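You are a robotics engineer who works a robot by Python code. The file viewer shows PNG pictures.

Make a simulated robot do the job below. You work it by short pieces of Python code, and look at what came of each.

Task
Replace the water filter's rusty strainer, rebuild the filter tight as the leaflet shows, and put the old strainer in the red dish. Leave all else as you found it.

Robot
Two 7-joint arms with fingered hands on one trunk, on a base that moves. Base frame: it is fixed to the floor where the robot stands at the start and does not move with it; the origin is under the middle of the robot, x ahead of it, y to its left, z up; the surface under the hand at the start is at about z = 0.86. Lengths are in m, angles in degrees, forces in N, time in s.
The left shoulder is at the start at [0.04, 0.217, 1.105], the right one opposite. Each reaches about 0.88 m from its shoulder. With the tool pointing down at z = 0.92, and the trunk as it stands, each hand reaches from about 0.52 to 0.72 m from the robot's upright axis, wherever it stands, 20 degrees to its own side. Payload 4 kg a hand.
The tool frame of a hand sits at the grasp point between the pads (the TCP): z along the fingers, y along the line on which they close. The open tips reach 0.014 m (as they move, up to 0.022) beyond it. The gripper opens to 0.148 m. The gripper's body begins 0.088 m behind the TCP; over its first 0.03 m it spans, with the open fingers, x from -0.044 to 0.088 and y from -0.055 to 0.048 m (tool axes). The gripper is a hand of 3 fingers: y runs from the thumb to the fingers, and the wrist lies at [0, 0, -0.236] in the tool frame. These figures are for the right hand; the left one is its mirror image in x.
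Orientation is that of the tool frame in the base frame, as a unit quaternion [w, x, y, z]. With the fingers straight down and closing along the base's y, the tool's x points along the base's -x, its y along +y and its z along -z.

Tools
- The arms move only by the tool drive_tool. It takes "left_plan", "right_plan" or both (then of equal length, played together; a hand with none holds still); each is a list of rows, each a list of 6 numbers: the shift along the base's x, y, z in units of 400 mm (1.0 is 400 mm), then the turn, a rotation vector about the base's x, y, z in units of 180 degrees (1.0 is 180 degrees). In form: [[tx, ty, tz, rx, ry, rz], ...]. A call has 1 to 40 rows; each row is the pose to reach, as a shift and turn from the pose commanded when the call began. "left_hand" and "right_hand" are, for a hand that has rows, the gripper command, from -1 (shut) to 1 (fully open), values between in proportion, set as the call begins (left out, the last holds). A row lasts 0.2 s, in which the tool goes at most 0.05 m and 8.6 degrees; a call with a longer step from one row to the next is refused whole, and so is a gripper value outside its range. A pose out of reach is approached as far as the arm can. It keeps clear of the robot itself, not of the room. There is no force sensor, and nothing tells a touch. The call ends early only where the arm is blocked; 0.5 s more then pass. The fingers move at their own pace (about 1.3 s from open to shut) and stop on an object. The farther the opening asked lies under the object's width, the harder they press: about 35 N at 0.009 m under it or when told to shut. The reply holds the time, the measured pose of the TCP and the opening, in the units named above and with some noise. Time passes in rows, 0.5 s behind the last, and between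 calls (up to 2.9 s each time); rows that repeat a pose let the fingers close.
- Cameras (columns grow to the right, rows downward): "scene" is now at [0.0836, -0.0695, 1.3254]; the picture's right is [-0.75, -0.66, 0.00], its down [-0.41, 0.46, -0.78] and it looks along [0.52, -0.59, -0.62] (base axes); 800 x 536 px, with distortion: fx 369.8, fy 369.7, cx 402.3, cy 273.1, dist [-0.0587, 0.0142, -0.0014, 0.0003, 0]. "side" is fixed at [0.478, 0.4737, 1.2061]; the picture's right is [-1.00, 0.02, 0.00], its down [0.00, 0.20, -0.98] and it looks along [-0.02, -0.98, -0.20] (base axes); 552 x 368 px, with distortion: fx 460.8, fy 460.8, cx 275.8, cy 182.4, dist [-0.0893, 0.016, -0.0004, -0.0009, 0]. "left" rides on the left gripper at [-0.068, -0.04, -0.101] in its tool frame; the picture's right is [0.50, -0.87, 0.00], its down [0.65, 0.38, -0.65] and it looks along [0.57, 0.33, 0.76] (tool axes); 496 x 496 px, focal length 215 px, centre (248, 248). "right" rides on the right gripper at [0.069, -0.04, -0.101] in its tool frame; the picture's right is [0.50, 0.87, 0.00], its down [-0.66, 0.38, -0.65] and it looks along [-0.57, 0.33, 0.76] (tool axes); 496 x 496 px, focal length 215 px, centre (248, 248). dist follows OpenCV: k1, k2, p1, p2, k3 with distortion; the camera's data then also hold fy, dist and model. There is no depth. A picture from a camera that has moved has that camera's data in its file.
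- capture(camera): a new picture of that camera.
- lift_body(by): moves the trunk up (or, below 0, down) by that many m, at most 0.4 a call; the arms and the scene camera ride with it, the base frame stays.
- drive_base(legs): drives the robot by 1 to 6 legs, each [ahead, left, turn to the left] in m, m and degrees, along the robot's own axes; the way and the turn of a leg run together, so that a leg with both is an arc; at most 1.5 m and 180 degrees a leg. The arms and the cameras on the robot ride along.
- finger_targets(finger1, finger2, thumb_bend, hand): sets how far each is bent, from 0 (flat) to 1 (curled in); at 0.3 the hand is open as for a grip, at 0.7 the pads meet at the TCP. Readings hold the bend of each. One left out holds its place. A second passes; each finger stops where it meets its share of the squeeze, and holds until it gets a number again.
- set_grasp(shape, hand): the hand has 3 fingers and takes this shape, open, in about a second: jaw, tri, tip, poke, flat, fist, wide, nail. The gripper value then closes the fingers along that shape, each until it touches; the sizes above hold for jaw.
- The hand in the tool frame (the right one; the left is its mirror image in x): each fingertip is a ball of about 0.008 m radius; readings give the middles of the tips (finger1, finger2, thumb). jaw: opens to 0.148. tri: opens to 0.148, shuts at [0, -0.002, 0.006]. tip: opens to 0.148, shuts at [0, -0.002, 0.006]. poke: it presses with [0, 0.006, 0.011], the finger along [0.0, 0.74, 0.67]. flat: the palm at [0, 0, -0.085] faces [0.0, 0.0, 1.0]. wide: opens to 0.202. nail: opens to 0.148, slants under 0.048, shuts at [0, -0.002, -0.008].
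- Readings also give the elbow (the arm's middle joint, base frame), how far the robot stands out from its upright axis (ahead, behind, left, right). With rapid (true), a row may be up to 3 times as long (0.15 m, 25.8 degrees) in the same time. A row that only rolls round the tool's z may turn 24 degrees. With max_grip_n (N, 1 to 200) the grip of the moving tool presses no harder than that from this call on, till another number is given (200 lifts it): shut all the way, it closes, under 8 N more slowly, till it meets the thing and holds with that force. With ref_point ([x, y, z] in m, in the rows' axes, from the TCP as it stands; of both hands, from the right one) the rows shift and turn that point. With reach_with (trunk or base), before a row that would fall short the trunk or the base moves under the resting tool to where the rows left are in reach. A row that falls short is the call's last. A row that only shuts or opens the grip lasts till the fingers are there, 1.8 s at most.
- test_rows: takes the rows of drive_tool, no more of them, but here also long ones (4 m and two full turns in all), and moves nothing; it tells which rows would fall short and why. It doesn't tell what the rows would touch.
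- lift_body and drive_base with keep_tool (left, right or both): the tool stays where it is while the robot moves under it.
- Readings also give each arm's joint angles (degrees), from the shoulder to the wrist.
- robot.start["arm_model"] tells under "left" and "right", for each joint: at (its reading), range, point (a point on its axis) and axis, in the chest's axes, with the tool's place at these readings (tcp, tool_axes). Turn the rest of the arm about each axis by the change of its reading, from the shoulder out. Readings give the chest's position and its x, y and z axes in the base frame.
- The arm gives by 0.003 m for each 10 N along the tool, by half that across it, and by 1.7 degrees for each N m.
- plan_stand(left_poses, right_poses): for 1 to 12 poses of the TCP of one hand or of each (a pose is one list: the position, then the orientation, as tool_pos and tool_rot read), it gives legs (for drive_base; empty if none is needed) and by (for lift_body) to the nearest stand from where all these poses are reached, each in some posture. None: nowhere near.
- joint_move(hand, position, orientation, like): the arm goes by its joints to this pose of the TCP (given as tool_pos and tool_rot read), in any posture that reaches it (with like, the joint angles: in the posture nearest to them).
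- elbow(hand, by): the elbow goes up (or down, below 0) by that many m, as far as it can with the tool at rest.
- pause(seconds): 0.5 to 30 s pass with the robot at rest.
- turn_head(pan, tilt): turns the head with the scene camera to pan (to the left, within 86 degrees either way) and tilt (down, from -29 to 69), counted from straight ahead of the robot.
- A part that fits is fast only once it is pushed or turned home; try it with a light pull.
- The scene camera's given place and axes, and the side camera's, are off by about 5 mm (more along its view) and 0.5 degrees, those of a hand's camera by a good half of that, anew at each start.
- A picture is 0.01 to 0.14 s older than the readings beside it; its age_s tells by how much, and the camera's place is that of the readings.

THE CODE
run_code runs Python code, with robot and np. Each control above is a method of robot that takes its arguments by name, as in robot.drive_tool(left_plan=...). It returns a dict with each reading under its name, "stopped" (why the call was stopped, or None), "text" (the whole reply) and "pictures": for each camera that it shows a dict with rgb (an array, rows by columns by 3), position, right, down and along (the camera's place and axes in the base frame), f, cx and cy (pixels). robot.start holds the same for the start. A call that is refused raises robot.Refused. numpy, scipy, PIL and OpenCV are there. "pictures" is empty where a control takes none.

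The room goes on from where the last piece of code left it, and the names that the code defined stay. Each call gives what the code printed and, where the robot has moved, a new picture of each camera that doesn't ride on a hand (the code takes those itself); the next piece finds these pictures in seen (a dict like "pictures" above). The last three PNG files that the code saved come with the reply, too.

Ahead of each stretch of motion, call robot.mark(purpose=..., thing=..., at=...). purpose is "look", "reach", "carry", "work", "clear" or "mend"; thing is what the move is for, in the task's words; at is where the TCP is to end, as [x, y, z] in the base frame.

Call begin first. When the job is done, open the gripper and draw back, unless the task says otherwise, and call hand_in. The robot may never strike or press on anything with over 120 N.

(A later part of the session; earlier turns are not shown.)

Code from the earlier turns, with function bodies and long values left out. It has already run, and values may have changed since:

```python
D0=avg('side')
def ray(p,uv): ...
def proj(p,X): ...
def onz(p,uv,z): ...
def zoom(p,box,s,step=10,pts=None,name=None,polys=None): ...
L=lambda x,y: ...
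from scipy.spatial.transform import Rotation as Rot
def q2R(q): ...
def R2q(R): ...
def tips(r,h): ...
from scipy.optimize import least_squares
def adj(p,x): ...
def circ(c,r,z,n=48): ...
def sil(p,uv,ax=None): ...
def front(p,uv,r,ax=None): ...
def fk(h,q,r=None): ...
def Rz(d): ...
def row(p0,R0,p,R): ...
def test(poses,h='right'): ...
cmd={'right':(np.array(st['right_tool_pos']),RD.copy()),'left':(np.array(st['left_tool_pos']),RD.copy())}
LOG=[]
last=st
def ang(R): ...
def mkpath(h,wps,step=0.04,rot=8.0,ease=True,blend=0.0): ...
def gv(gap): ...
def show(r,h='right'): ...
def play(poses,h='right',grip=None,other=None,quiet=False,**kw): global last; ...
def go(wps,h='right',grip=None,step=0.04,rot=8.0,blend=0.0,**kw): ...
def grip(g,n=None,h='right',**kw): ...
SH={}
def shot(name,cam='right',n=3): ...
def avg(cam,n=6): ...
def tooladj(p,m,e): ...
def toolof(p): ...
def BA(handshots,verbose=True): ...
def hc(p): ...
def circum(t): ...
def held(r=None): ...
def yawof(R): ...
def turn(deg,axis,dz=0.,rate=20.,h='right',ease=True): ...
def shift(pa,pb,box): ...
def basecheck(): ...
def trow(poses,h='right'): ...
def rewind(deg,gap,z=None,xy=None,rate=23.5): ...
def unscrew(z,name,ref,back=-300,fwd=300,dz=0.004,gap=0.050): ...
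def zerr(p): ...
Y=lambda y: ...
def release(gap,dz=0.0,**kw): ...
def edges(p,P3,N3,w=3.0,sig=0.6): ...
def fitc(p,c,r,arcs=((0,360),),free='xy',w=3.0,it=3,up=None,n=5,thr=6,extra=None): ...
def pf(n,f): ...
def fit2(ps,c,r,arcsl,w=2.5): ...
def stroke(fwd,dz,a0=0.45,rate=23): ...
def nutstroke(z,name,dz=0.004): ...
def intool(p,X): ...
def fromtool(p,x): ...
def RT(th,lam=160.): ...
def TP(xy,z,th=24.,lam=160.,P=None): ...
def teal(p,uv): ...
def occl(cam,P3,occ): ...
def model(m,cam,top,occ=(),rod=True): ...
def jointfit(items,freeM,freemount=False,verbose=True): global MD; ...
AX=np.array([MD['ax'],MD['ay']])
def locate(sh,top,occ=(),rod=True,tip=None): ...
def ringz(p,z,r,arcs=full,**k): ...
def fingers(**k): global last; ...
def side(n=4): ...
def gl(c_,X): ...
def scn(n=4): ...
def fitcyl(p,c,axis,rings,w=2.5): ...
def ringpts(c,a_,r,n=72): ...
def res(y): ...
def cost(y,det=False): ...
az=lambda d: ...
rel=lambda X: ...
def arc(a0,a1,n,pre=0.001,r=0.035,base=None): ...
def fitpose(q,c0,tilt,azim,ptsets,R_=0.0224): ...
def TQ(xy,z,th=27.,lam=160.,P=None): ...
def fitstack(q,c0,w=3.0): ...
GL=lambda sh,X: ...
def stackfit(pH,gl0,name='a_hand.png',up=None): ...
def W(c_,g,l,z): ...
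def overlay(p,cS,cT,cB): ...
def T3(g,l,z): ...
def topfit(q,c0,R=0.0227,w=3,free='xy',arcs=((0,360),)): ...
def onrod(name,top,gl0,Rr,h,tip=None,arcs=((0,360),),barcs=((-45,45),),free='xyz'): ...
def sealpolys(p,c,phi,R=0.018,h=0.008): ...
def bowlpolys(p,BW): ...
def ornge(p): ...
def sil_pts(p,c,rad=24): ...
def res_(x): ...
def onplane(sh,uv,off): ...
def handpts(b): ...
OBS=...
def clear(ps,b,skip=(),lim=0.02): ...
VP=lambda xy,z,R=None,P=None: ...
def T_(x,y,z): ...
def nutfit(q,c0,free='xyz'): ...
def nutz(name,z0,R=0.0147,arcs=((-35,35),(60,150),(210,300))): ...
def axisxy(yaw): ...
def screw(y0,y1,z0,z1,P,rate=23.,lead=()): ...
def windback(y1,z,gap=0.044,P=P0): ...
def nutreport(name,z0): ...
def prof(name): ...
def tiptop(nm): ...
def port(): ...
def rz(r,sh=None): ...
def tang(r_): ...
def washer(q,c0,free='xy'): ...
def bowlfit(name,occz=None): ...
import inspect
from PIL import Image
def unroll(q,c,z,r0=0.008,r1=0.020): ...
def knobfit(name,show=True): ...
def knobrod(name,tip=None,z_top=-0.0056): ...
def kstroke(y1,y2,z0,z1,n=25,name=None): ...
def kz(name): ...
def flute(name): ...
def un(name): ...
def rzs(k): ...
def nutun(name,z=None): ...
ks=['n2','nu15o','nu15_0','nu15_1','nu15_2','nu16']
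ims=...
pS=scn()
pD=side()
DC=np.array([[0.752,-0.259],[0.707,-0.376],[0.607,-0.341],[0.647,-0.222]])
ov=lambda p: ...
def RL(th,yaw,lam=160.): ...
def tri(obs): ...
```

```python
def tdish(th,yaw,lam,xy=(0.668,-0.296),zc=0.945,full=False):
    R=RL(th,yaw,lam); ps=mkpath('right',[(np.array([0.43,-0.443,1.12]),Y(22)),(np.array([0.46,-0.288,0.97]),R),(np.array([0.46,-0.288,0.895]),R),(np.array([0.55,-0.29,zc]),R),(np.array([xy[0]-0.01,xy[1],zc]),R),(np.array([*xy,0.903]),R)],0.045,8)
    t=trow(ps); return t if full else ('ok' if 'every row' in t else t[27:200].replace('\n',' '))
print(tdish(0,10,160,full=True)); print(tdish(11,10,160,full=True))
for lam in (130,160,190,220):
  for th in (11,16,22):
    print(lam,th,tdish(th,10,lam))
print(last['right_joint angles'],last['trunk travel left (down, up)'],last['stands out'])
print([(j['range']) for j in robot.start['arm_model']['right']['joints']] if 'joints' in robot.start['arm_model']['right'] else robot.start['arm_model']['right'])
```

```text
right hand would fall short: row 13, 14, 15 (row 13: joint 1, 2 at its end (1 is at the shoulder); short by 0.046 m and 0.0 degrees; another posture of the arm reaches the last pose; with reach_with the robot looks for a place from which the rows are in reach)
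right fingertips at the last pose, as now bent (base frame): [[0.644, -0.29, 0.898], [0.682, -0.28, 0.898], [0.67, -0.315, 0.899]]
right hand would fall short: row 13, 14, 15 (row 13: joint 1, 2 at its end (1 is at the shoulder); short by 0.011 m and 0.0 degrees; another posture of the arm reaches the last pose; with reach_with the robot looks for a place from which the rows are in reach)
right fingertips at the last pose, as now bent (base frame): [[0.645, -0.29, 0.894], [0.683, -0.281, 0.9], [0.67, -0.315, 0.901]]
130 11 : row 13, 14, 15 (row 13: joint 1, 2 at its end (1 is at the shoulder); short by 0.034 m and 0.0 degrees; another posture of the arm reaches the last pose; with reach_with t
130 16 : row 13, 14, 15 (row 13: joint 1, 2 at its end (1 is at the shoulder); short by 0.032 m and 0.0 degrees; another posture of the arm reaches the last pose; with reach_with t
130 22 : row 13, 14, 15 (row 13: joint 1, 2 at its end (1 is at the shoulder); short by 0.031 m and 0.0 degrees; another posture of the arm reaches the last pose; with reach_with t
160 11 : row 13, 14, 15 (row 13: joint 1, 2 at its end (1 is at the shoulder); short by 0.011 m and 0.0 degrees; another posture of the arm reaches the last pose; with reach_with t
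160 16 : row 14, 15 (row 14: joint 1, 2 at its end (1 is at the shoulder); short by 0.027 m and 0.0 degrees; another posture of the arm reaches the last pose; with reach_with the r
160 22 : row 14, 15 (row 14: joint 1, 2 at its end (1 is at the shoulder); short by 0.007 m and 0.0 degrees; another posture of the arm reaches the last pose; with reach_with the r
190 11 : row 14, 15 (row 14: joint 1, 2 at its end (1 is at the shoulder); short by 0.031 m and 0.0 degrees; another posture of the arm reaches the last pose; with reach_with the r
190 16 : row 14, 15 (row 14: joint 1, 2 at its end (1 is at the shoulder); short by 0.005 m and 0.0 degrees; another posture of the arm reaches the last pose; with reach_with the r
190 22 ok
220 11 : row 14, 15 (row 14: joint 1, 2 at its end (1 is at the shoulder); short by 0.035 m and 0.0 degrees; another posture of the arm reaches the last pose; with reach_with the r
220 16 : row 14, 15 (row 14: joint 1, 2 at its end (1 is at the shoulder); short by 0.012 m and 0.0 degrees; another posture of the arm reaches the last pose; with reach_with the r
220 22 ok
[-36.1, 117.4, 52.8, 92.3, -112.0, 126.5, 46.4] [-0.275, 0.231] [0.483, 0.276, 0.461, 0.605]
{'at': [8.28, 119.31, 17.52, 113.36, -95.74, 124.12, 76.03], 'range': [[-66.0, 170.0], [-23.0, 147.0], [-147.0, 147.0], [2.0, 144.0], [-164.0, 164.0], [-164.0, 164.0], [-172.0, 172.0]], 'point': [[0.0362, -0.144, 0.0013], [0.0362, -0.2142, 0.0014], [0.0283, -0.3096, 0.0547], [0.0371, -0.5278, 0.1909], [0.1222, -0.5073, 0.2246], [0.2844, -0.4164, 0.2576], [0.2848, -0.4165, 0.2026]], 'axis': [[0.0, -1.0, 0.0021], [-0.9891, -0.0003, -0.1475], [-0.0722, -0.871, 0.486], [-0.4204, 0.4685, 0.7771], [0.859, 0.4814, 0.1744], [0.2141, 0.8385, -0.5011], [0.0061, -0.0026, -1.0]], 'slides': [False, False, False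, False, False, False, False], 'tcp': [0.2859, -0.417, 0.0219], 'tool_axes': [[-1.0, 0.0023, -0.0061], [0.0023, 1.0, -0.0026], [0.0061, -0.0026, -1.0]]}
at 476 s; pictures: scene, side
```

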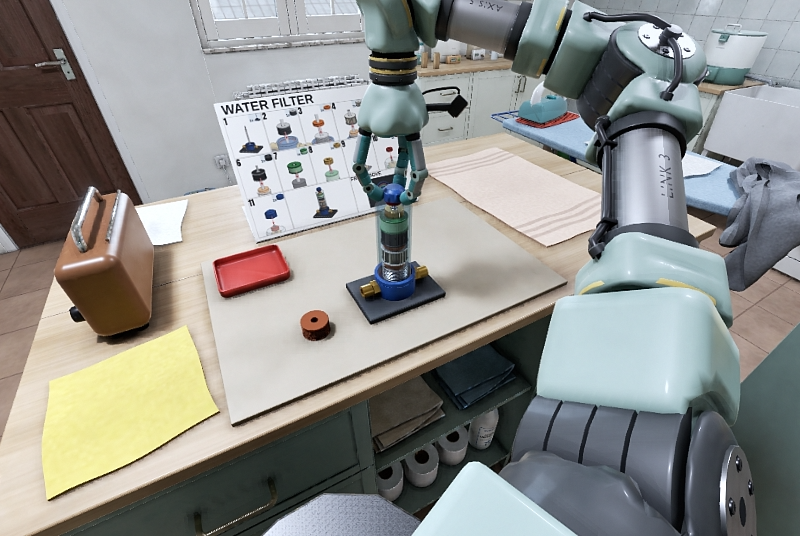

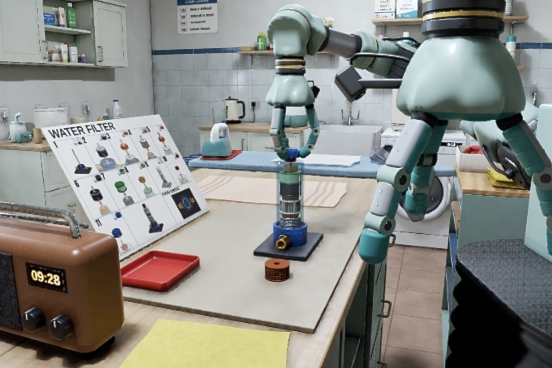

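```python
AM=robot.start['arm_model']['right']
aP=np.array(AM['point']); aX=np.array(AM['axis']); aq=np.array(AM['at']); aR=np.array(AM['range'])
def fkm(q):
    R=np.eye(3); t=np.zeros(3); pts=[]
    for i in range(7):
        pts.append(R@aP[i]+t)
        Ri=Rot.from_rotvec(aX[i]/np.linalg.norm(aX[i])*np.radians(q[i]-aq[i])).as_matrix()
        t=R@(aP[i]-Ri@aP[i])+t; R=R@Ri
    return R@np.array(AM['tcp'])+t,R@np.array(AM['tool_axes']).T,np.array(pts)
CP=np.array(last['chest position']); CA=np.array(last['chest axes']).T
p_,R_,pts=fkm(last['right_joint angles']); print(CP+CA@p_,last['right_tool_pos'],CA)
def ikm(p,R,q0,dz=0.,turn=0.,ahead=0.,lo=None,hi=None,m=2.):
    B=Rz(turn); lo=aR[:,0]+m if lo is None else lo; hi=aR[:,1]-m if hi is None else hi
    def res(q):
        a,b,_=fkm(q); a=B@(CP+[0,0,dz]+CA@a)+[ahead,0,0]; b=B@CA@b
        return np.r_[(a-p)*1000,np.degrees(Rot.from_matrix(b@R.T).as_rotvec())*10,(q-q0)*0.002]
    s=least_squares(res,np.clip(q0,lo+.1,hi-.1),bounds=(lo,hi)); return s.x,np.linalg.norm(s.fun[:3])
q0=np.array([-60,140,30,50,-100,110,40.])
for xy in ((0.674,-0.298),(0.656,-0.311)):
  for th,lam in ((0,190),(8,190),(12,190),(12,210),(16,190)):
    print(xy,th,lam,[round(ikm(np.array([*xy,0.90]),RL(th,10,lam),q0,dz=dz,turn=tu)[1],1) for dz,tu in ((0,0),(-0.08,0),(0,8),(0,15))])
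for xy in ((0.4597,-0.2881),(0.674,-0.298)):
    print(ikm(np.array([*xy,0.90]),Y(10),np.array([90,40,-60,60,0,90,40.])))
print(ikm(np.array([0.4597,-0.2881,0.90]),Y(10),np.array(last['right_joint angles'])))
```

```text
[ 0.4253 -0.4437  1.0766] [0.4306, -0.4457, 1.0746] [[ 1.      0.      0.0044]
 [ 0.      1.     -0.0016]
 [-0.0044  0.0016  1.    ]]
(0.674, -0.298) 0 190 [np.float64(79.3), np.float64(69.5), np.float64(25.0), np.float64(0.0)]
(0.674, -0.298) 8 190 [np.float64(53.3), np.float64(41.9), np.float64(0.0), np.float64(0.0)]
(0.674, -0.298) 12 190 [np.float64(40.8), np.float64(28.4), np.float64(0.0), np.float64(0.0)]
(0.674, -0.298) 12 210 [np.float64(41.5), np.float64(29.2), np.float64(0.0), np.float64(0.0)]
(0.674, -0.298) 16 190 [np.float64(28.8), np.float64(15.1), np.float64(0.0), np.float64(0.0)]
(0.656, -0.311) 0 190 [np.float64(61.7), np.float64(51.5), np.float64(8.2), np.float64(0.0)]
(0.656, -0.311) 8 190 [np.float64(35.5), np.float64(23.8), np.float64(0.0), np.float64(0.0)]
(0.656, -0.311) 12 190 [np.float64(22.9), np.float64(10.2), np.float64(0.0), np.float64(0.0)]
(0.656, -0.311) 12 210 [np.float64(23.8), np.float64(11.3), np.float64(0.0), np.float64(0.0)]
(0.656, -0.311) 16 190 [np.float64(10.7), np.float64(0.0), np.float64(0.0), np.float64(0.0)]
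(array([ 107.8205,   53.5104, -108.741 ,  109.442 , -111.9243,   99.1995,
        103.2186]), np.float64(0.00011207489139267958))
(array([ 101.7776,   15.3083, -138.2709,   27.1358,  -74.3389,   98.2498,
         53.3309]), np.float64(0.0001980747199066952))
(array([ -64.    ,  128.7865,   59.2954,  109.4413, -104.5128,   90.1586,
        105.7391]), np.float64(9.522491830555707e-05))
at 476 s; pictures: none, as the robot has not moved
```

```python
for tu in (13,15,17):
    print(tu,[ (np.round(ikm(np.array([*xy,z]),Y(40),q0,turn=tu)[0]),round(ikm(np.array([*xy,z]),Y(40),q0,turn=tu,m=5.)[1],1)) for xy,z in (((0.673,-0.298),0.90),((0.673,-0.298),0.95),((0.46,-0.288),0.895))])
robot.mark(purpose="clear",thing="blue knob",at=[*cmd['right'][0][:2],1.125])
r=release(0.066,0.0)
shot('kt17')
p0,R0_=cmd['right']
r=go([(p0+[0,0,0.05],R0_,0.025)])
shot('kt18'); pD=side(); pS=scn()
def un2(name):
    q_=hc(SH[name]); f_=fitc(q_,[*AX,1.0835],0.012,free='xy',w=4)
    im=unroll(q_,f_['c'],f_['c'][2]-0.0055,0.014,0.021); return np.array(Image.fromarray(np.clip(im,0,255).astype(np.uint8)).resize((1440,110),Image.BICUBIC))
Image.fromarray(np.vstack([un2(k) for k in ['k2','kt16','kt17','kt18']])).save('a_un.png')
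u,v=proj(pD,[*AX,1.0])[0].astype(int)
a=[np.array(Image.fromarray(np.clip(x['rgb'][v-50:v+65,u-30:u+30],0,255).astype(np.uint8)).resize((480,920),Image.BICUBIC)) for x in (robot.start['pictures']['side'],D0,pD)]
Image.fromarray(np.hstack(a)).save('a_side.png'); print(port(),kz('kt17'))
```

```text
13 [(array([-64., 142.,  32.,  58., -72.,  83.,  41.]), np.float64(9.0)), (array([-64., 139.,  46.,  55., -89.,  98.,  38.]), np.float64(0.0)), (array([ -48.,  111.,   44.,  120., -109.,   93.,   79.]), np.float64(0.0))]
15 [(array([-64., 137.,  38.,  61., -80.,  86.,  43.]), np.float64(0.0)), (array([-62., 136.,  45.,  58., -90.,  97.,  39.]), np.float64(0.0)), (array([ -46.,  107.,   43.,  121., -111.,   96.,   78.]), np.float64(0.0))]
17 [(array([-64., 132.,  42.,  63., -87.,  88.,  45.]), np.float64(0.0)), (array([-60., 133.,  44.,  61., -91.,  97.,  41.]), np.float64(0.0)), (array([ -44.,  103.,   42.,  122., -114.,  100.,   77.]), np.float64(0.0))]
t=479.1 stop=None p=[ 0.427  -0.445   1.1244] err_mm=[-2.8241 -0.3169 -1.27  ] rerr=[ 0.13 -0.09 -0.1 ] gap=0.0659 bend=[0.52, 0.52, 0.52]
  tips=[[0.0345, 0.0206, 0.0067], [-0.036, 0.0206, 0.0062], [-0.001, -0.0402, 0.0056]] q=[-30.3, 122.3, 49.3, 85.8, -111.0, 132.1, 40.5] chest=[0.0034, -0.0019, 1.1026]
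   n 76 med 0.18 d [ 0.3  0.7 -0.4] [ 0.04 -0.08  0.1 ] true-cmd [-1.1  1.4 -0.1] tip None
[ 0.46 -0.08] 1083.71
at 479 s; pictures: scene, side, a_un.png, a_side.png
```

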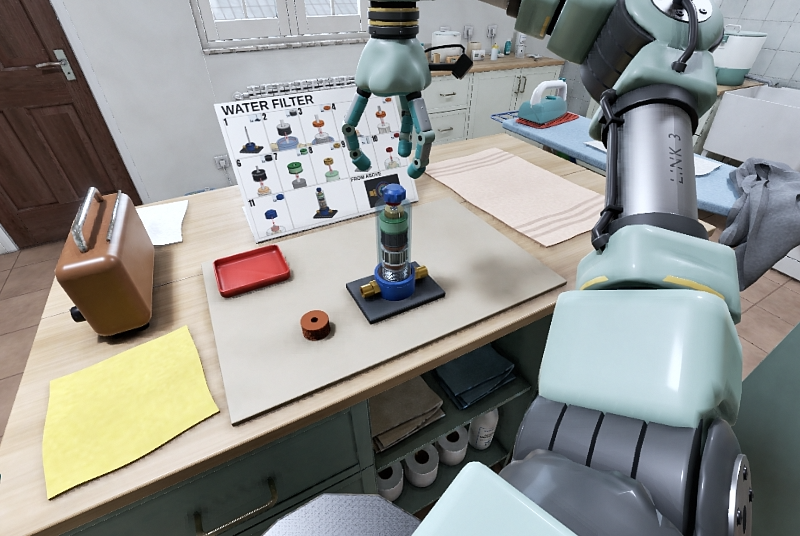

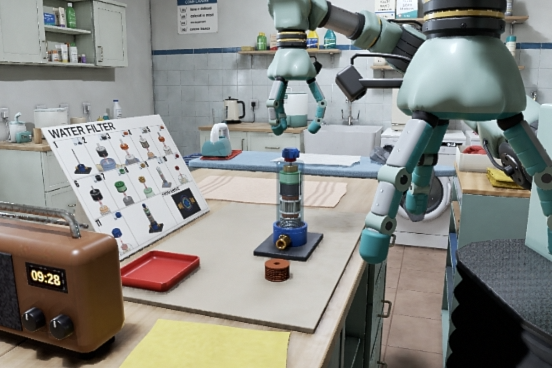

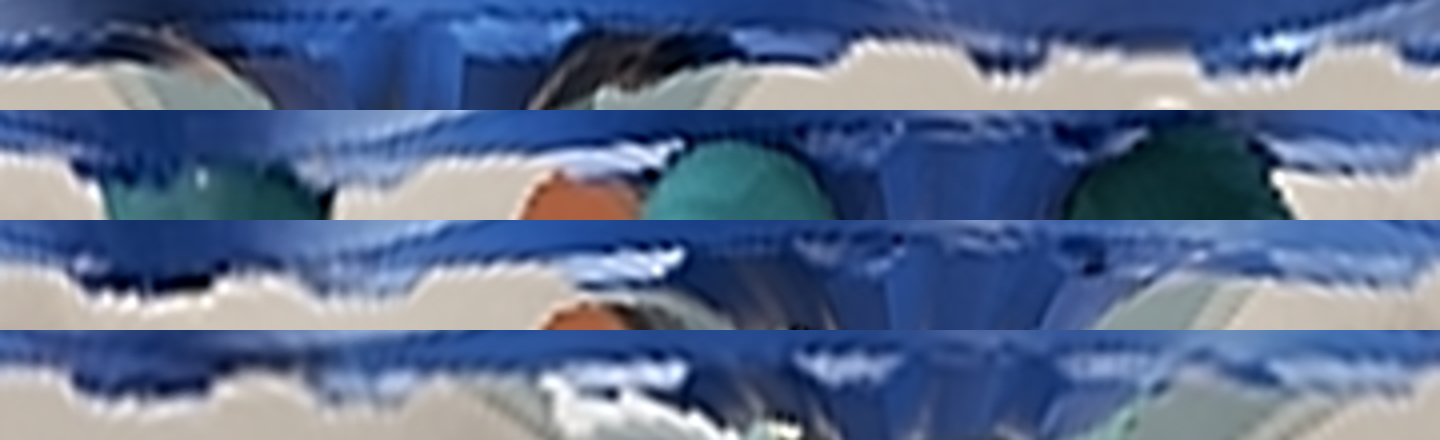

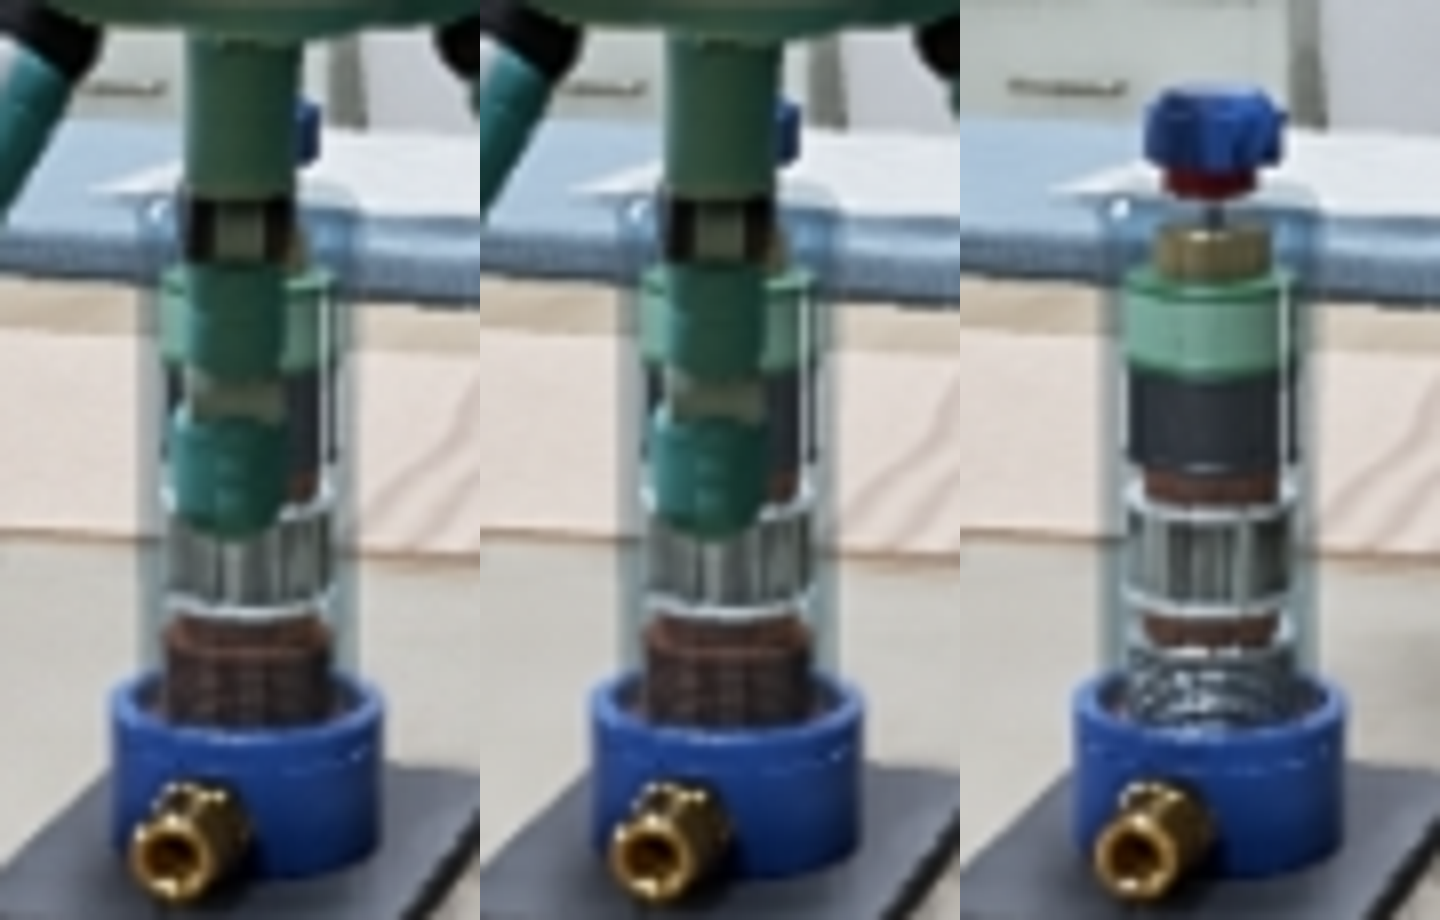

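```python
def armpts(q,turn):
    _,_,pts=fkm(q); return (Rz(turn)@(CP[:,None]+CA@pts.T)).T
def segd(a,b):
    s=np.linspace(0,1,30)[:,None]; X=a*(1-s)+b*s
    dr=np.maximum(np.linalg.norm(X[:,:2]-AX,axis=1)-0.029,0); dz=np.maximum(X[:,2]-1.084,0); return np.hypot(dr,dz).min()
print('now',np.round(armpts(last['right_joint angles'],0)[[3,5]],3),last['right_elbow'])
for r_ in LOG:
    p=np.array(r_['right_tool_pos'])
    if np.linalg.norm(p[:2]-[0.455,-0.286])<0.02 and p[2]<0.93:
        A_=armpts(r_['right_joint angles'],0); print(r_['t'],p,np.round(r_['right_joint angles']),r_['right_elbow'],round(segd(A_[3],A_[5]),3))
qn=np.array(last['right_joint angles'])
for tu in (0,17):
  for p in ((0.46,-0.288,0.895),(0.56,-0.293,0.94),(0.673,-0.298,0.94),(0.673,-0.298,0.898)):
    q,e=ikm(np.array(p),Y(40),qn,turn=tu); A_=armpts(q,tu); print(tu,p,np.round(q),round(e,1),np.round(A_[3],3),'fore',round(segd(A_[3],A_[5]),3),'upper',round(segd(A_[2],A_[3]),3))
```

```text
now [[ 0.166 -0.512  1.278]
 [ 0.423 -0.444  1.363]] [0.1645, -0.5121, 1.2772]
197.2 [ 0.442  -0.2827  0.8942] [ -48.  134.   38.  124. -108.   68.  130.] [0.2546, -0.464, 1.2624] 0.136
199.9 [ 0.4585 -0.2847  0.9033] [-51. 136.  40. 111. -90.  74. 109.] [0.2676, -0.458, 1.2597] 0.122
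200.9 [ 0.4597 -0.2882  0.9082] [-50. 136.  39. 110. -90.  74. 107.] [0.2672, -0.4565, 1.2641] 0.123
202.3 [ 0.4597 -0.2875  0.91  ] [-50. 136.  39. 110. -90.  74. 107.] [0.2654, -0.4584, 1.2613] 0.125
203.6 [ 0.4591 -0.2881  0.9226] [-48. 136.  39. 110. -88.  76. 106.] [0.261, -0.457, 1.2709] 0.134
0 (0.46, -0.288, 0.895) [ -64.  129.   58.  109. -104.   89.   76.] 0.0 [ 0.272 -0.484  1.198] fore 0.094 upper 0.175
0 (0.56, -0.293, 0.94) [-64. 141.  57.  81. -96.  94.  56.] 0.0 [ 0.318 -0.425  1.22 ] fore 0.125 upper 0.159
0 (0.673, -0.298, 0.94) [-64. 145.  52.  68. -89.  91.  46.] 71.7 [ 0.33  -0.406  1.224] fore 0.131 upper 0.159
0 (0.673, -0.298, 0.898) [-64. 145.  46.  71. -84.  82.  50.] 78.9 [ 0.33  -0.408  1.221] fore 0.115 upper 0.156
17 (0.46, -0.288, 0.895) [ -48.  102.   47.  122. -116.  102.   76.] 0.0 [ 0.288 -0.507  1.153] fore 0.071 upper 0.144
17 (0.56, -0.293, 0.94) [ -53.  114.   53.   97. -109.  103.   61.] 0.0 [ 0.338 -0.462  1.19 ] fore 0.102 upper 0.124
17 (0.673, -0.298, 0.94) [-64. 130.  52.  62. -98. 100.  41.] 0.0 [ 0.406 -0.376  1.198] fore 0.12 upper 0.121
17 (0.673, -0.298, 0.898) [-64. 132.  41.  63. -86.  88.  45.] 0.0 [ 0.41  -0.369  1.197] fore 0.118 upper 0.122
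at 479 s; pictures: none, as the robot has not moved
```

```python
OBS['knob']=(AX,0.018,1.066,1.085); OBS['old']=((0.4597,-0.2881),0.0227,0.87,0.9); OBS['port2']=(np.array([0.4477,-0.3838]),0.014,0.89,0.913)
OP=np.array([0.4610,-0.2890]); RO=Y(-20)
wps=[(np.array([0.452,-0.355,1.122]),Y(3)),(np.array([0.460,-0.295,1.06]),Y(-14)),(np.array([*OP,0.97]),RO),(np.array([*OP,0.925]),RO,0.025)]
ps=mkpath('right',wps,0.04,8,blend=0.8); print(len(ps),trow(ps)); print(clear(ps,[0.52]*3,lim=0.06))
```

```text
11 every row is in reach
right fingertips at the last pose, as now bent (base frame): [[0.433, -0.258, 0.919], [0.501, -0.282, 0.919], [0.445, -0.328, 0.919]]
{'rod': (np.float64(38.6), 1, 'th'), 'stack': (np.float64(59.6), 7, 'th'), 'cup': (np.float64(56.9), 10, 'th'), 'bowl': (np.float64(45.7), 3, 'th'), 'washer': (np.float64(45.5), 1, 'th'), 'old': (np.float64(18.5), 10, 'f1'), 'knob': (np.float64(25.8), 1, 'th'), 'port2': (np.float64(28.4), 10, 'th'), 'plate': (np.float64(42.4), 10, 'th'), 'mat': (np.float64(37.8), 10, 'f1')}
at 479 s; pictures: scene, side
```

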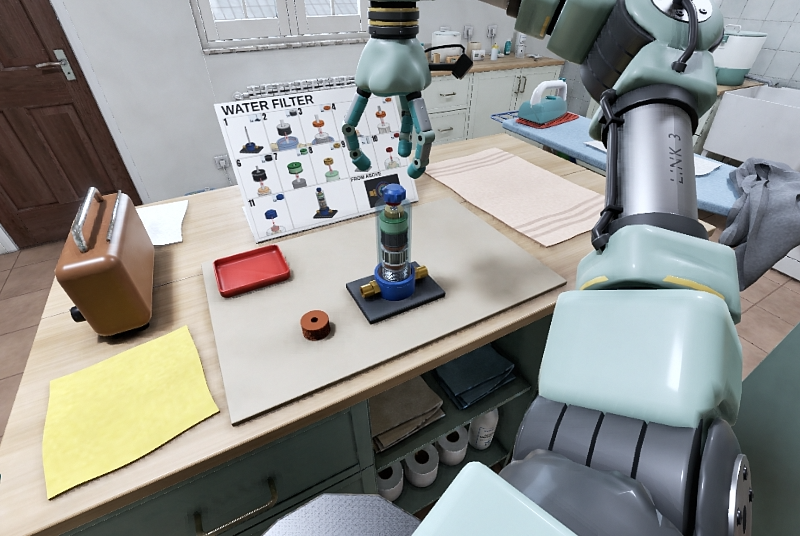

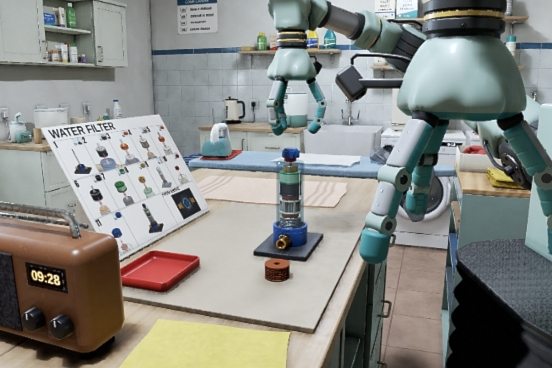

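```python
robot.mark(purpose="reach",thing="old strainer",at=[*OP,0.8945])
wps=[(np.array([0.452,-0.355,1.126]),Y(3)),(np.array([0.460,-0.295,1.06]),Y(-14)),(np.array([*OP,0.97]),RO),(np.array([*OP,0.922]),RO,0.025)]
r=go(wps,blend=0.8)
pH=shot('od1'); q=hc(pH); t_,R_=toolof(pH)
f,fh=topfit(q,np.array([0.4597,-0.2881,0.8999]),w=5)
print(f['c'],fh['c'],f['med'],(f['c']-t_)*1000,r['right_elbow'])
zoom(q,(150,120,340,310),5,name='a_hand.png',polys=[(f['poly'],(0,255,0)),(fh['poly'],(0,255,0))])
```

```text
t=481.7 stop=None p=[ 0.4591 -0.2893  0.9235] err_mm=[-1.9 -0.3  1.5] rerr=[-0.02 -0.11  0.08] gap=0.0659 bend=[0.52, 0.52, 0.52]
  tips=[[0.0345, 0.0206, 0.0067], [-0.036, 0.0206, 0.0062], [-0.001, -0.0402, 0.0056]] q=[-55.3, 131.0, 51.2, 110.2, -97.8, 86.2, 135.7] chest=[0.0058, -0.0017, 1.1041]
[ 0.4586 -0.2872  0.8999] [ 0.459  -0.2868  0.8999] 0.229170857703383 [ -0.2261   0.4715 -24.6752] [0.2595, -0.4767, 1.2343]
at 482 s; pictures: scene, side, a_hand.png
```

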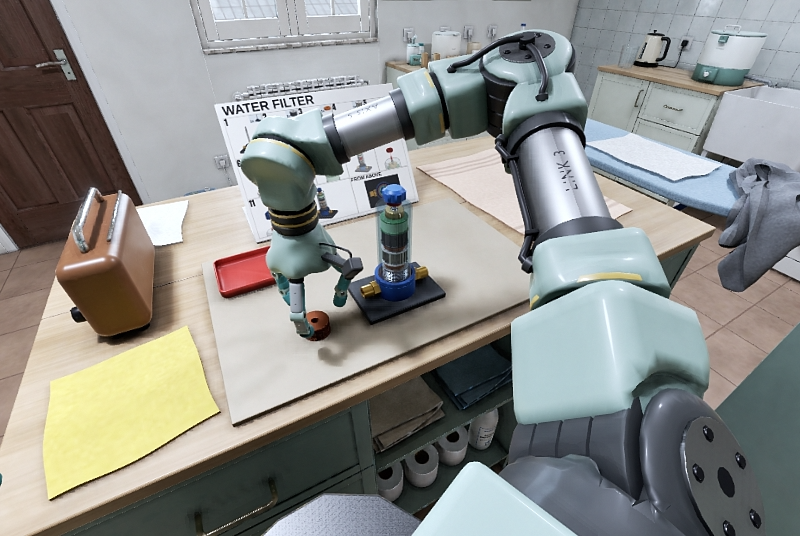

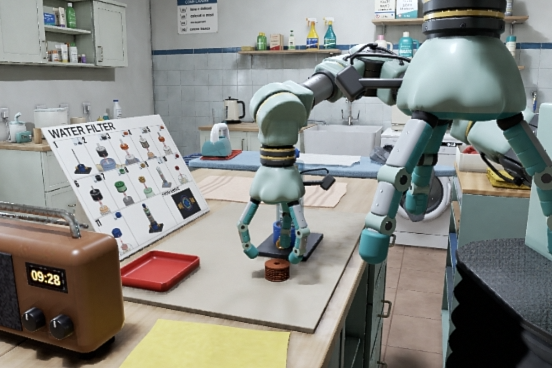

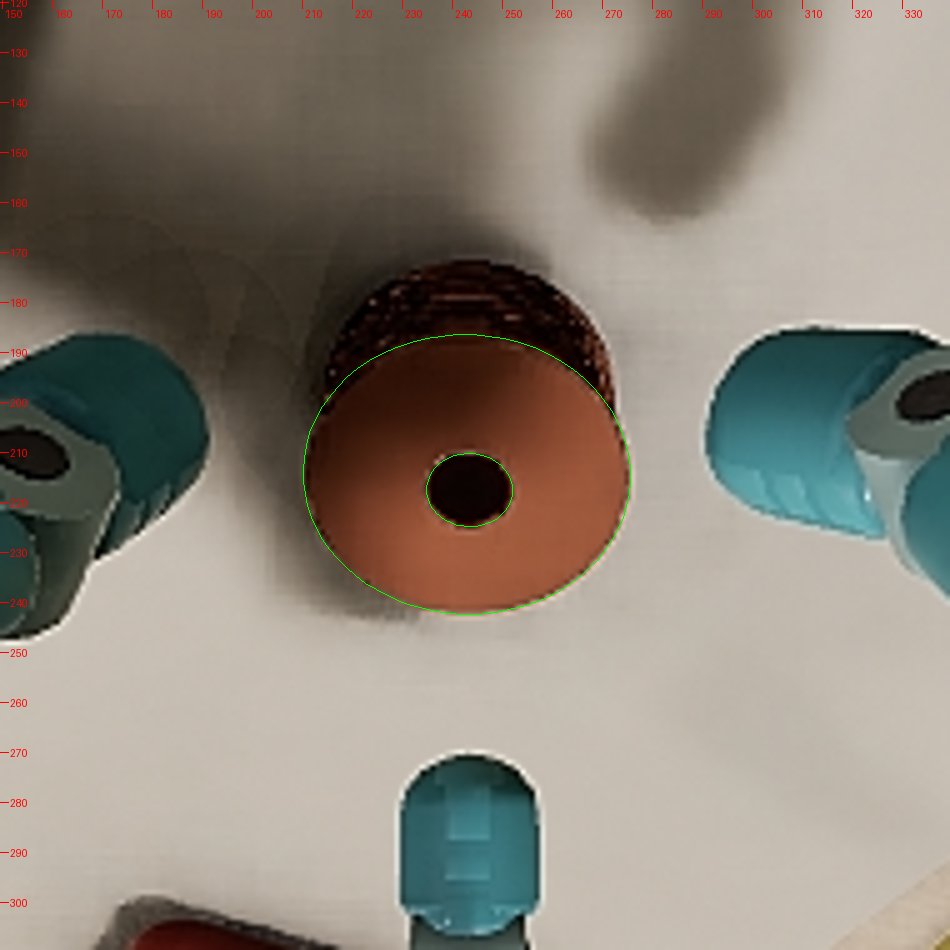

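```python
r=go([(np.array([*OP,0.8925]),RO,0.012)],quiet=True)
r=grip(-1,12)
pH=shot('od2'); q=hc(pH); t_,R_=toolof(pH)
f,fh=topfit(q,np.array([0.4590,-0.2875,0.8999]),w=4,arcs=((-40,40),(85,160),(200,275)))
print(f['c'],fh['c'],f['med'],R_.T@(fh['c']-t_)*1000)
zoom(q,(150,140,340,330),5,name='a_hand.png',polys=[(f['poly'],(0,255,0)),(fh['poly'],(0,255,0))])
ps=mkpath('right',[(np.array([*OP,0.915]),RO,0.015),(np.array([0.50,-0.291,0.945]),RO),(np.array([0.565,-0.293,0.945]),RO)],0.035,8,blend=0.7); print(trow(ps))
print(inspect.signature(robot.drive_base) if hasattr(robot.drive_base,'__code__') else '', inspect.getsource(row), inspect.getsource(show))
```

```text
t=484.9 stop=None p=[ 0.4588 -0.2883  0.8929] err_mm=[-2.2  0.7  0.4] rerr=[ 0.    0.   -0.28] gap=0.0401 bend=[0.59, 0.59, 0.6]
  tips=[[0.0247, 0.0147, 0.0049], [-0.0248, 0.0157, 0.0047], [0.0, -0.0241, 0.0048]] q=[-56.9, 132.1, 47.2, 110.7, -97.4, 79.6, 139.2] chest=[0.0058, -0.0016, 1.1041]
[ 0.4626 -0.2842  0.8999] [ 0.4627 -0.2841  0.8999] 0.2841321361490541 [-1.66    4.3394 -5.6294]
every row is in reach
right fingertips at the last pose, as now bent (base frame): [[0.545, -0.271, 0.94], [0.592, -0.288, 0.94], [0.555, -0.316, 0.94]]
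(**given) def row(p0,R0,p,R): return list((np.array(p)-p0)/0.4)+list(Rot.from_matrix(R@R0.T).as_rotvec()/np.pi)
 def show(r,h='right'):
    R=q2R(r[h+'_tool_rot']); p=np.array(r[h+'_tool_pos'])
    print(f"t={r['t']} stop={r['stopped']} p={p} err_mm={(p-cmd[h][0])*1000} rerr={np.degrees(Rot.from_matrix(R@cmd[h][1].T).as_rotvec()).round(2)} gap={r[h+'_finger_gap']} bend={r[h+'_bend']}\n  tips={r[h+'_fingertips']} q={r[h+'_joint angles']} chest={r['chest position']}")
at 485 s; pictures: scene, side, a_hand.png
```

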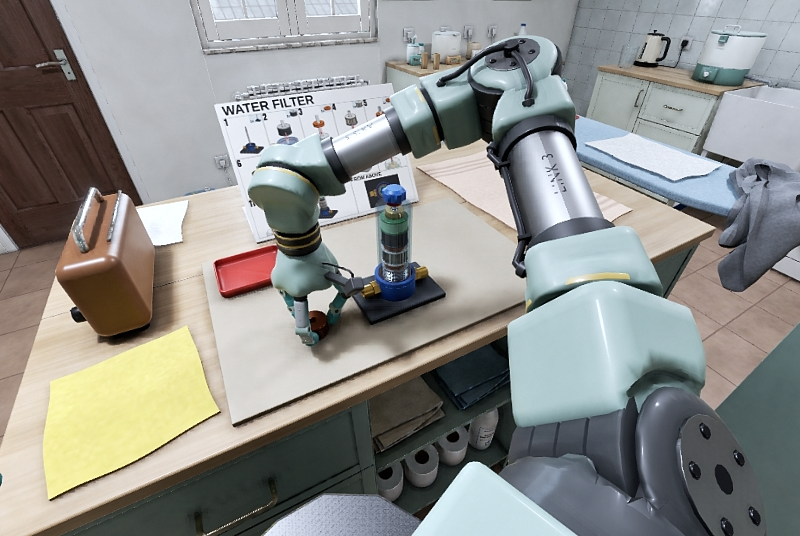

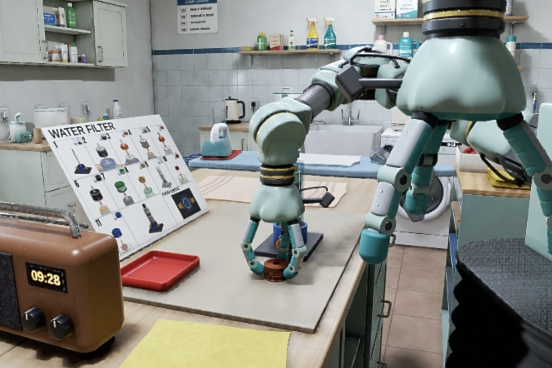

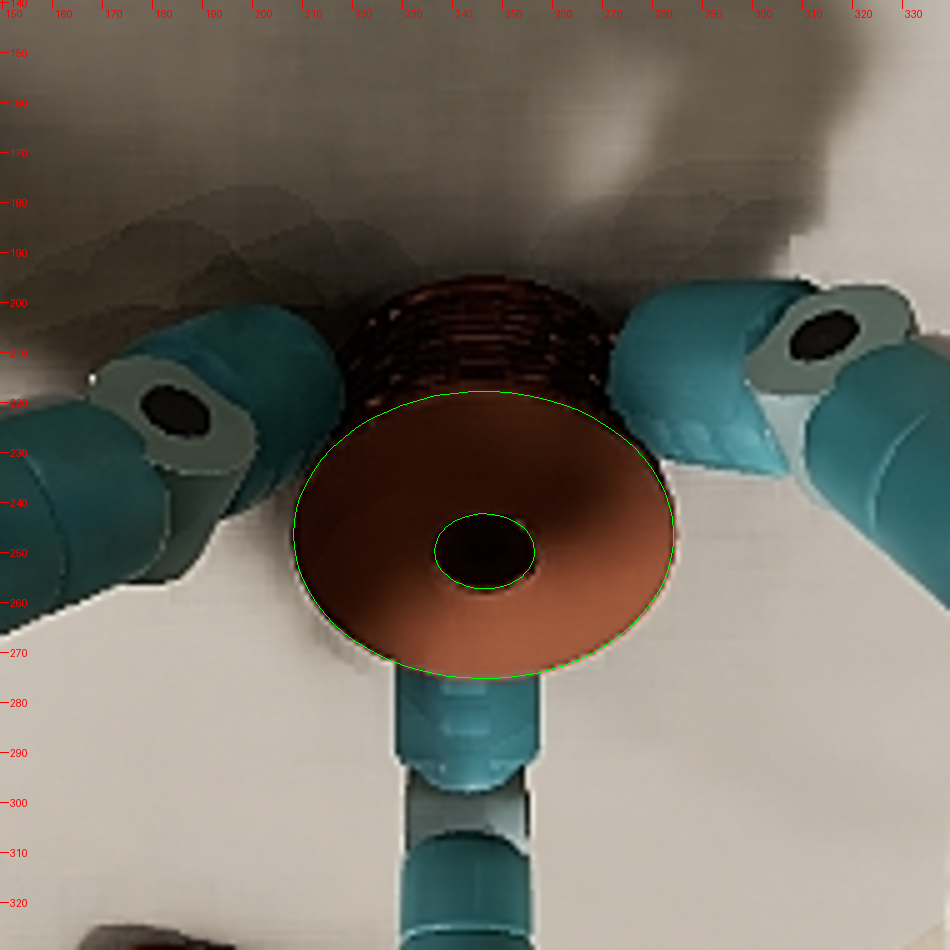

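```python
robot.mark(purpose="carry",thing="old strainer to the red dish",at=[0.671,-0.301,0.897])
r=play(ps)
pH=shot('od3'); q=hc(pH); t_,R_=toolof(pH)
f,fh=topfit(q,t_+R_@np.array([-0.0016,0.0043,-0.0056]),w=4,arcs=((-40,40),(85,160),(200,275))); print(R_.T@(fh['c']-t_)*1000,f['med'],r['right_elbow'])
if r['right_finger_gap']>0.035 and not r['stopped']:
    r=robot.drive_base(legs=[[0,0,17]],keep_tool='right'); last=r; LOG.append({k:v for k,v in r.items() if k!='pictures'})
    print(r['text'])
```

```text
t=487.7 stop=None p=[ 0.5639 -0.2929  0.9445] err_mm=[-1.1  0.1 -0.5] rerr=[ 0.    0.   -0.28] gap=0.0401 bend=[0.59, 0.59, 0.6]
  tips=[[0.0237, 0.0151, 0.0048], [-0.0256, 0.0149, 0.0044], [0.0, -0.0241, 0.0048]] q=[-59.1, 143.7, 48.9, 81.3, -87.6, 88.4, 116.5] chest=[0.0045, 0.0004, 1.1024]
[-2.3566  4.7297 -5.5986] 0.32012508145875435 [0.3147, -0.4167, 1.2455]
t: 490.7
left_tool_pos: [0.2801, 0.2128, 1.0914]
left_tool_rot: [-0.002, -0.148, 0.989, 0.0]
left_finger_gap: 0.1478
left_shape: jaw
left_bend: [0.3, 0.3, 0.3]
left_fingertips: [[-0.071, 0.0418, 0.0057], [0.0715, 0.0411, 0.0063], [0.0007, -0.0816, 0.006]]
left_joint angles: [123.5, 34.3, -83.9, 121.6, -92.9, 117.9, -38.8]
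left_elbow: [0.1739, 0.4666, 1.282]
right_tool_pos: [0.5625, -0.2937, 0.9447]
right_tool_rot: [-0.001, 0.175, 0.985, -0.001]
right_finger_gap: 0.04
right_shape: jaw
right_bend: [0.59, 0.59, 0.61]
right_fingertips: [[0.0242, 0.0149, 0.0051], [-0.0247, 0.0145, 0.0054], [0.0, -0.0241, 0.0048]]
right_joint angles: [-42.0, 119.1, 35.8, 97.4, -98.1, 93.3, 123.0]
right_elbow: [0.3319, -0.4496, 1.2318]
trunk travel left (down, up): [-0.275, 0.231]
robot x, y, heading: [-0.0001, 0.0006, 16.9]
stands out: [0.523, 0.276, 0.461, 0.605]
chest position: [0.0034, -0.0007, 1.1056]
chest axes: [[0.9569, 0.2902, -0.0037], [-0.2902, 0.957, 0.0013], [0.0039, -0.0002, 1.0]]
head pan, tilt: [-48.4, 38.1]
at 491 s; pictures: scene, side
```

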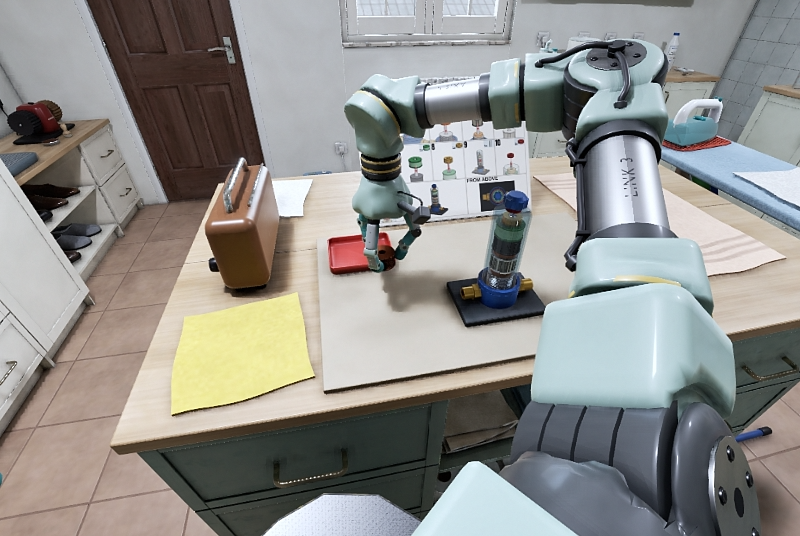

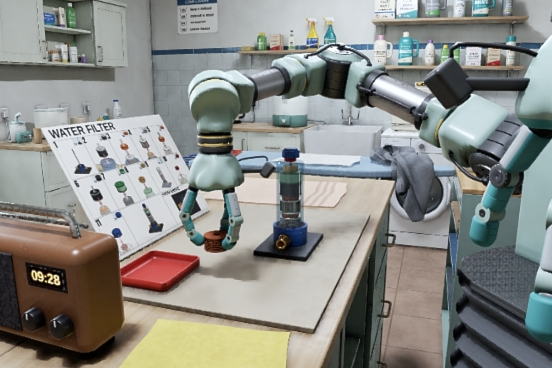

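```python
DP=np.array([0.6725,-0.2995])
ps=mkpath('right',[(np.array([0.660,-0.2988,0.942]),RO),(np.array([*DP,0.930]),RO,0.02),(np.array([*DP,0.912]),RO,0.012)],0.035,8,blend=0.6)
t=trow(ps+[(np.array([*DP,0.894]),RO)]); print(t)
if 'every row' in t:
    r=play(ps); print(r['right_elbow'])
    pH=shot('od4'); q=hc(pH); t_,R_=toolof(pH)
    f,fh=topfit(q,t_+R_@np.array([-0.0022,0.0046,-0.0056]),w=4,arcs=((-40,40),(85,160),(200,275))); print(fh['c'],R_.T@(fh['c']-t_)*1000,f['med'])
    A0=np.array([0.6008,-0.3399]); Uu=np.array([0.1017,-0.0352]); Vv=np.array([0.0431,0.1194])
    DC=np.array([A0,A0+Uu,A0+Uu+Vv,A0+Vv,A0])
    zoom(q,(90,80,400,390),3,name='a_hand.png',polys=[(f['poly'],(0,255,0)),(proj(q,np.c_[DC,np.full(5,0.8935)]),(255,255,0))])
    pD=side(); zoom(pD,(100,200,240,310),7,name='a_side.png')
```

```text
every row is in reach
right fingertips at the last pose, as now bent (base frame): [[0.652, -0.279, 0.889], [0.699, -0.295, 0.889], [0.662, -0.323, 0.89]]
t=493.5 stop=None p=[ 0.6693 -0.3006  0.9126] err_mm=[-3.2 -1.1  0.6] rerr=[-0.09  0.13 -0.15] gap=0.04 bend=[0.59, 0.59, 0.61]
  tips=[[0.0244, 0.0145, 0.0054], [-0.0267, 0.0144, 0.0051], [0.0, -0.0241, 0.0048]] q=[-60.5, 132.1, 39.2, 65.4, -86.3, 88.8, 105.6] chest=[0.0061, 0.0007, 1.1042]
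[0.406, -0.376, 1.2115]
[ 0.674  -0.2956  0.9201] [-2.4623  4.9614 -5.6021] 0.35658439357483995
at 494 s; pictures: scene, side, a_hand.png, a_side.png
```

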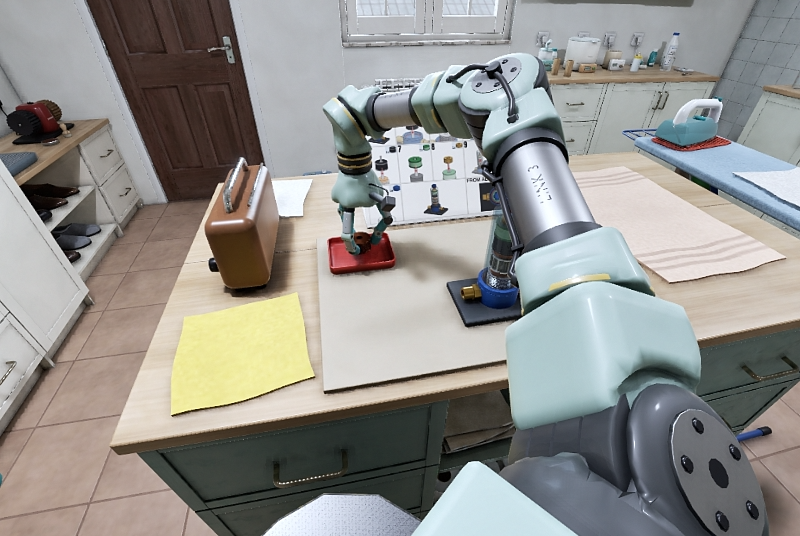

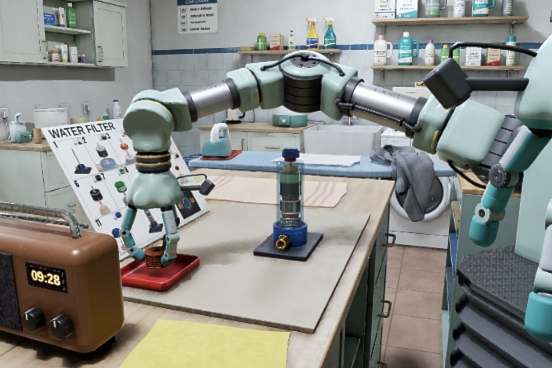

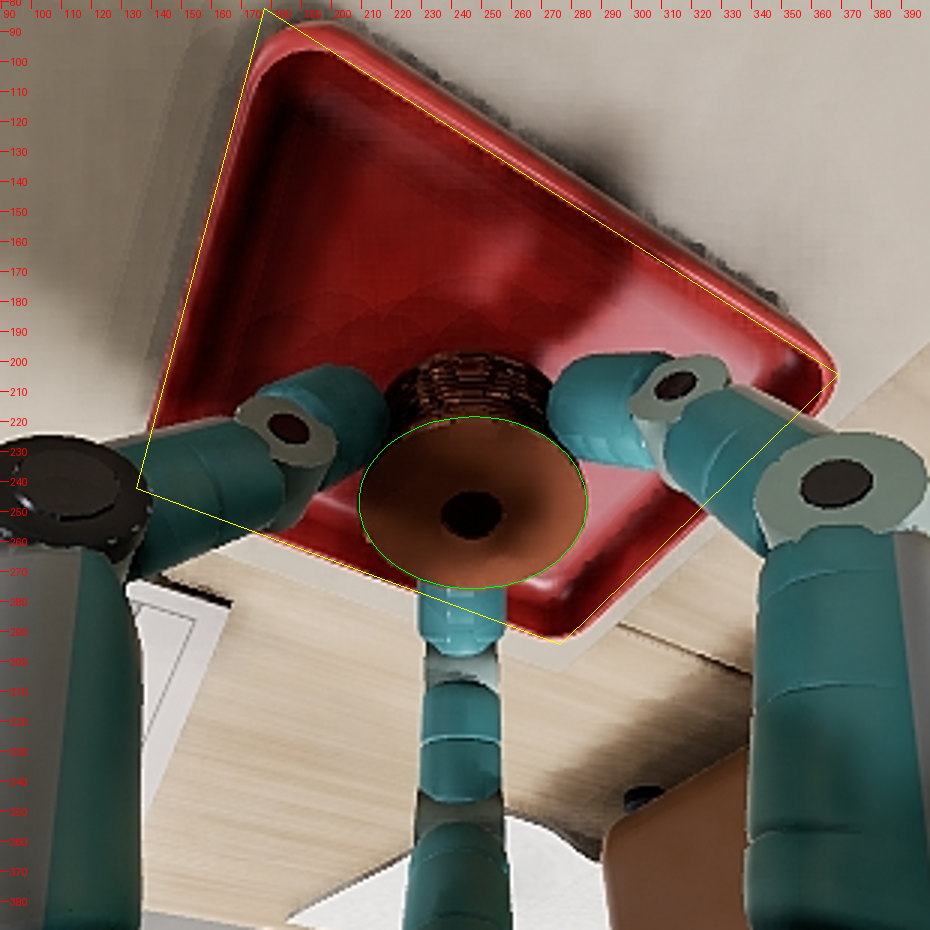

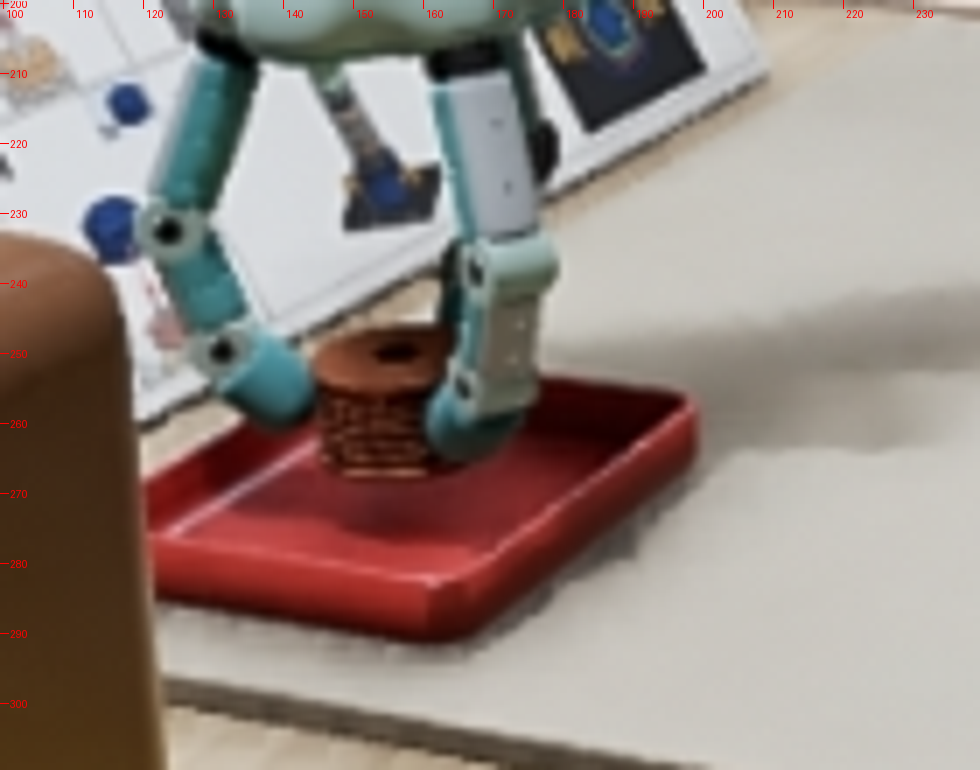

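```python
r=go([(np.array([*DP,0.8965]),RO,0.005)])
pH=shot('od5'); q=hc(pH); t_,R_=toolof(pH); print('zerr',zerr(pH),zerr(SH['od4']) if False else '')
f,fh=topfit(q,t_+R_@np.array([-0.0022,0.0046,-0.0056]),w=4,arcs=((-40,40),(85,160),(200,275))); print(fh['c'],R_.T@(fh['c']-t_)*1000,f['med'])
zoom(q,(160,150,330,320),5,name='a_hand.png',polys=[(f['poly'],(0,255,0))])
pD=side(); zoom(pD,(115,225,205,300),11,name='a_side.png',polys=[(proj(pD,circ(fh['c'],0.0227,z_)),c_) for z_,c_ in ((0.8738,(0,255,255)),(fh['c'][2],(255,255,0)))])
```

```text
t=494.8 stop=None p=[ 0.67   -0.3014  0.8974] err_mm=[-2.5 -1.9  0.9] rerr=[-0.45  0.08 -0.15] gap=0.0396 bend=[0.59, 0.59, 0.61]
  tips=[[0.0244, 0.0145, 0.0054], [-0.0247, 0.0153, 0.0051], [0.0, -0.0241, 0.0048]] q=[-62.9, 131.3, 41.4, 65.8, -87.8, 87.8, 106.8] chest=[0.0061, 0.0007, 1.1039]
zerr 1.820081359854453 
[ 0.6743 -0.2949  0.9048] [-2.4568  4.8734 -5.6016] 0.22650717134459397
at 495 s; pictures: scene, side, a_hand.png, a_side.png
```

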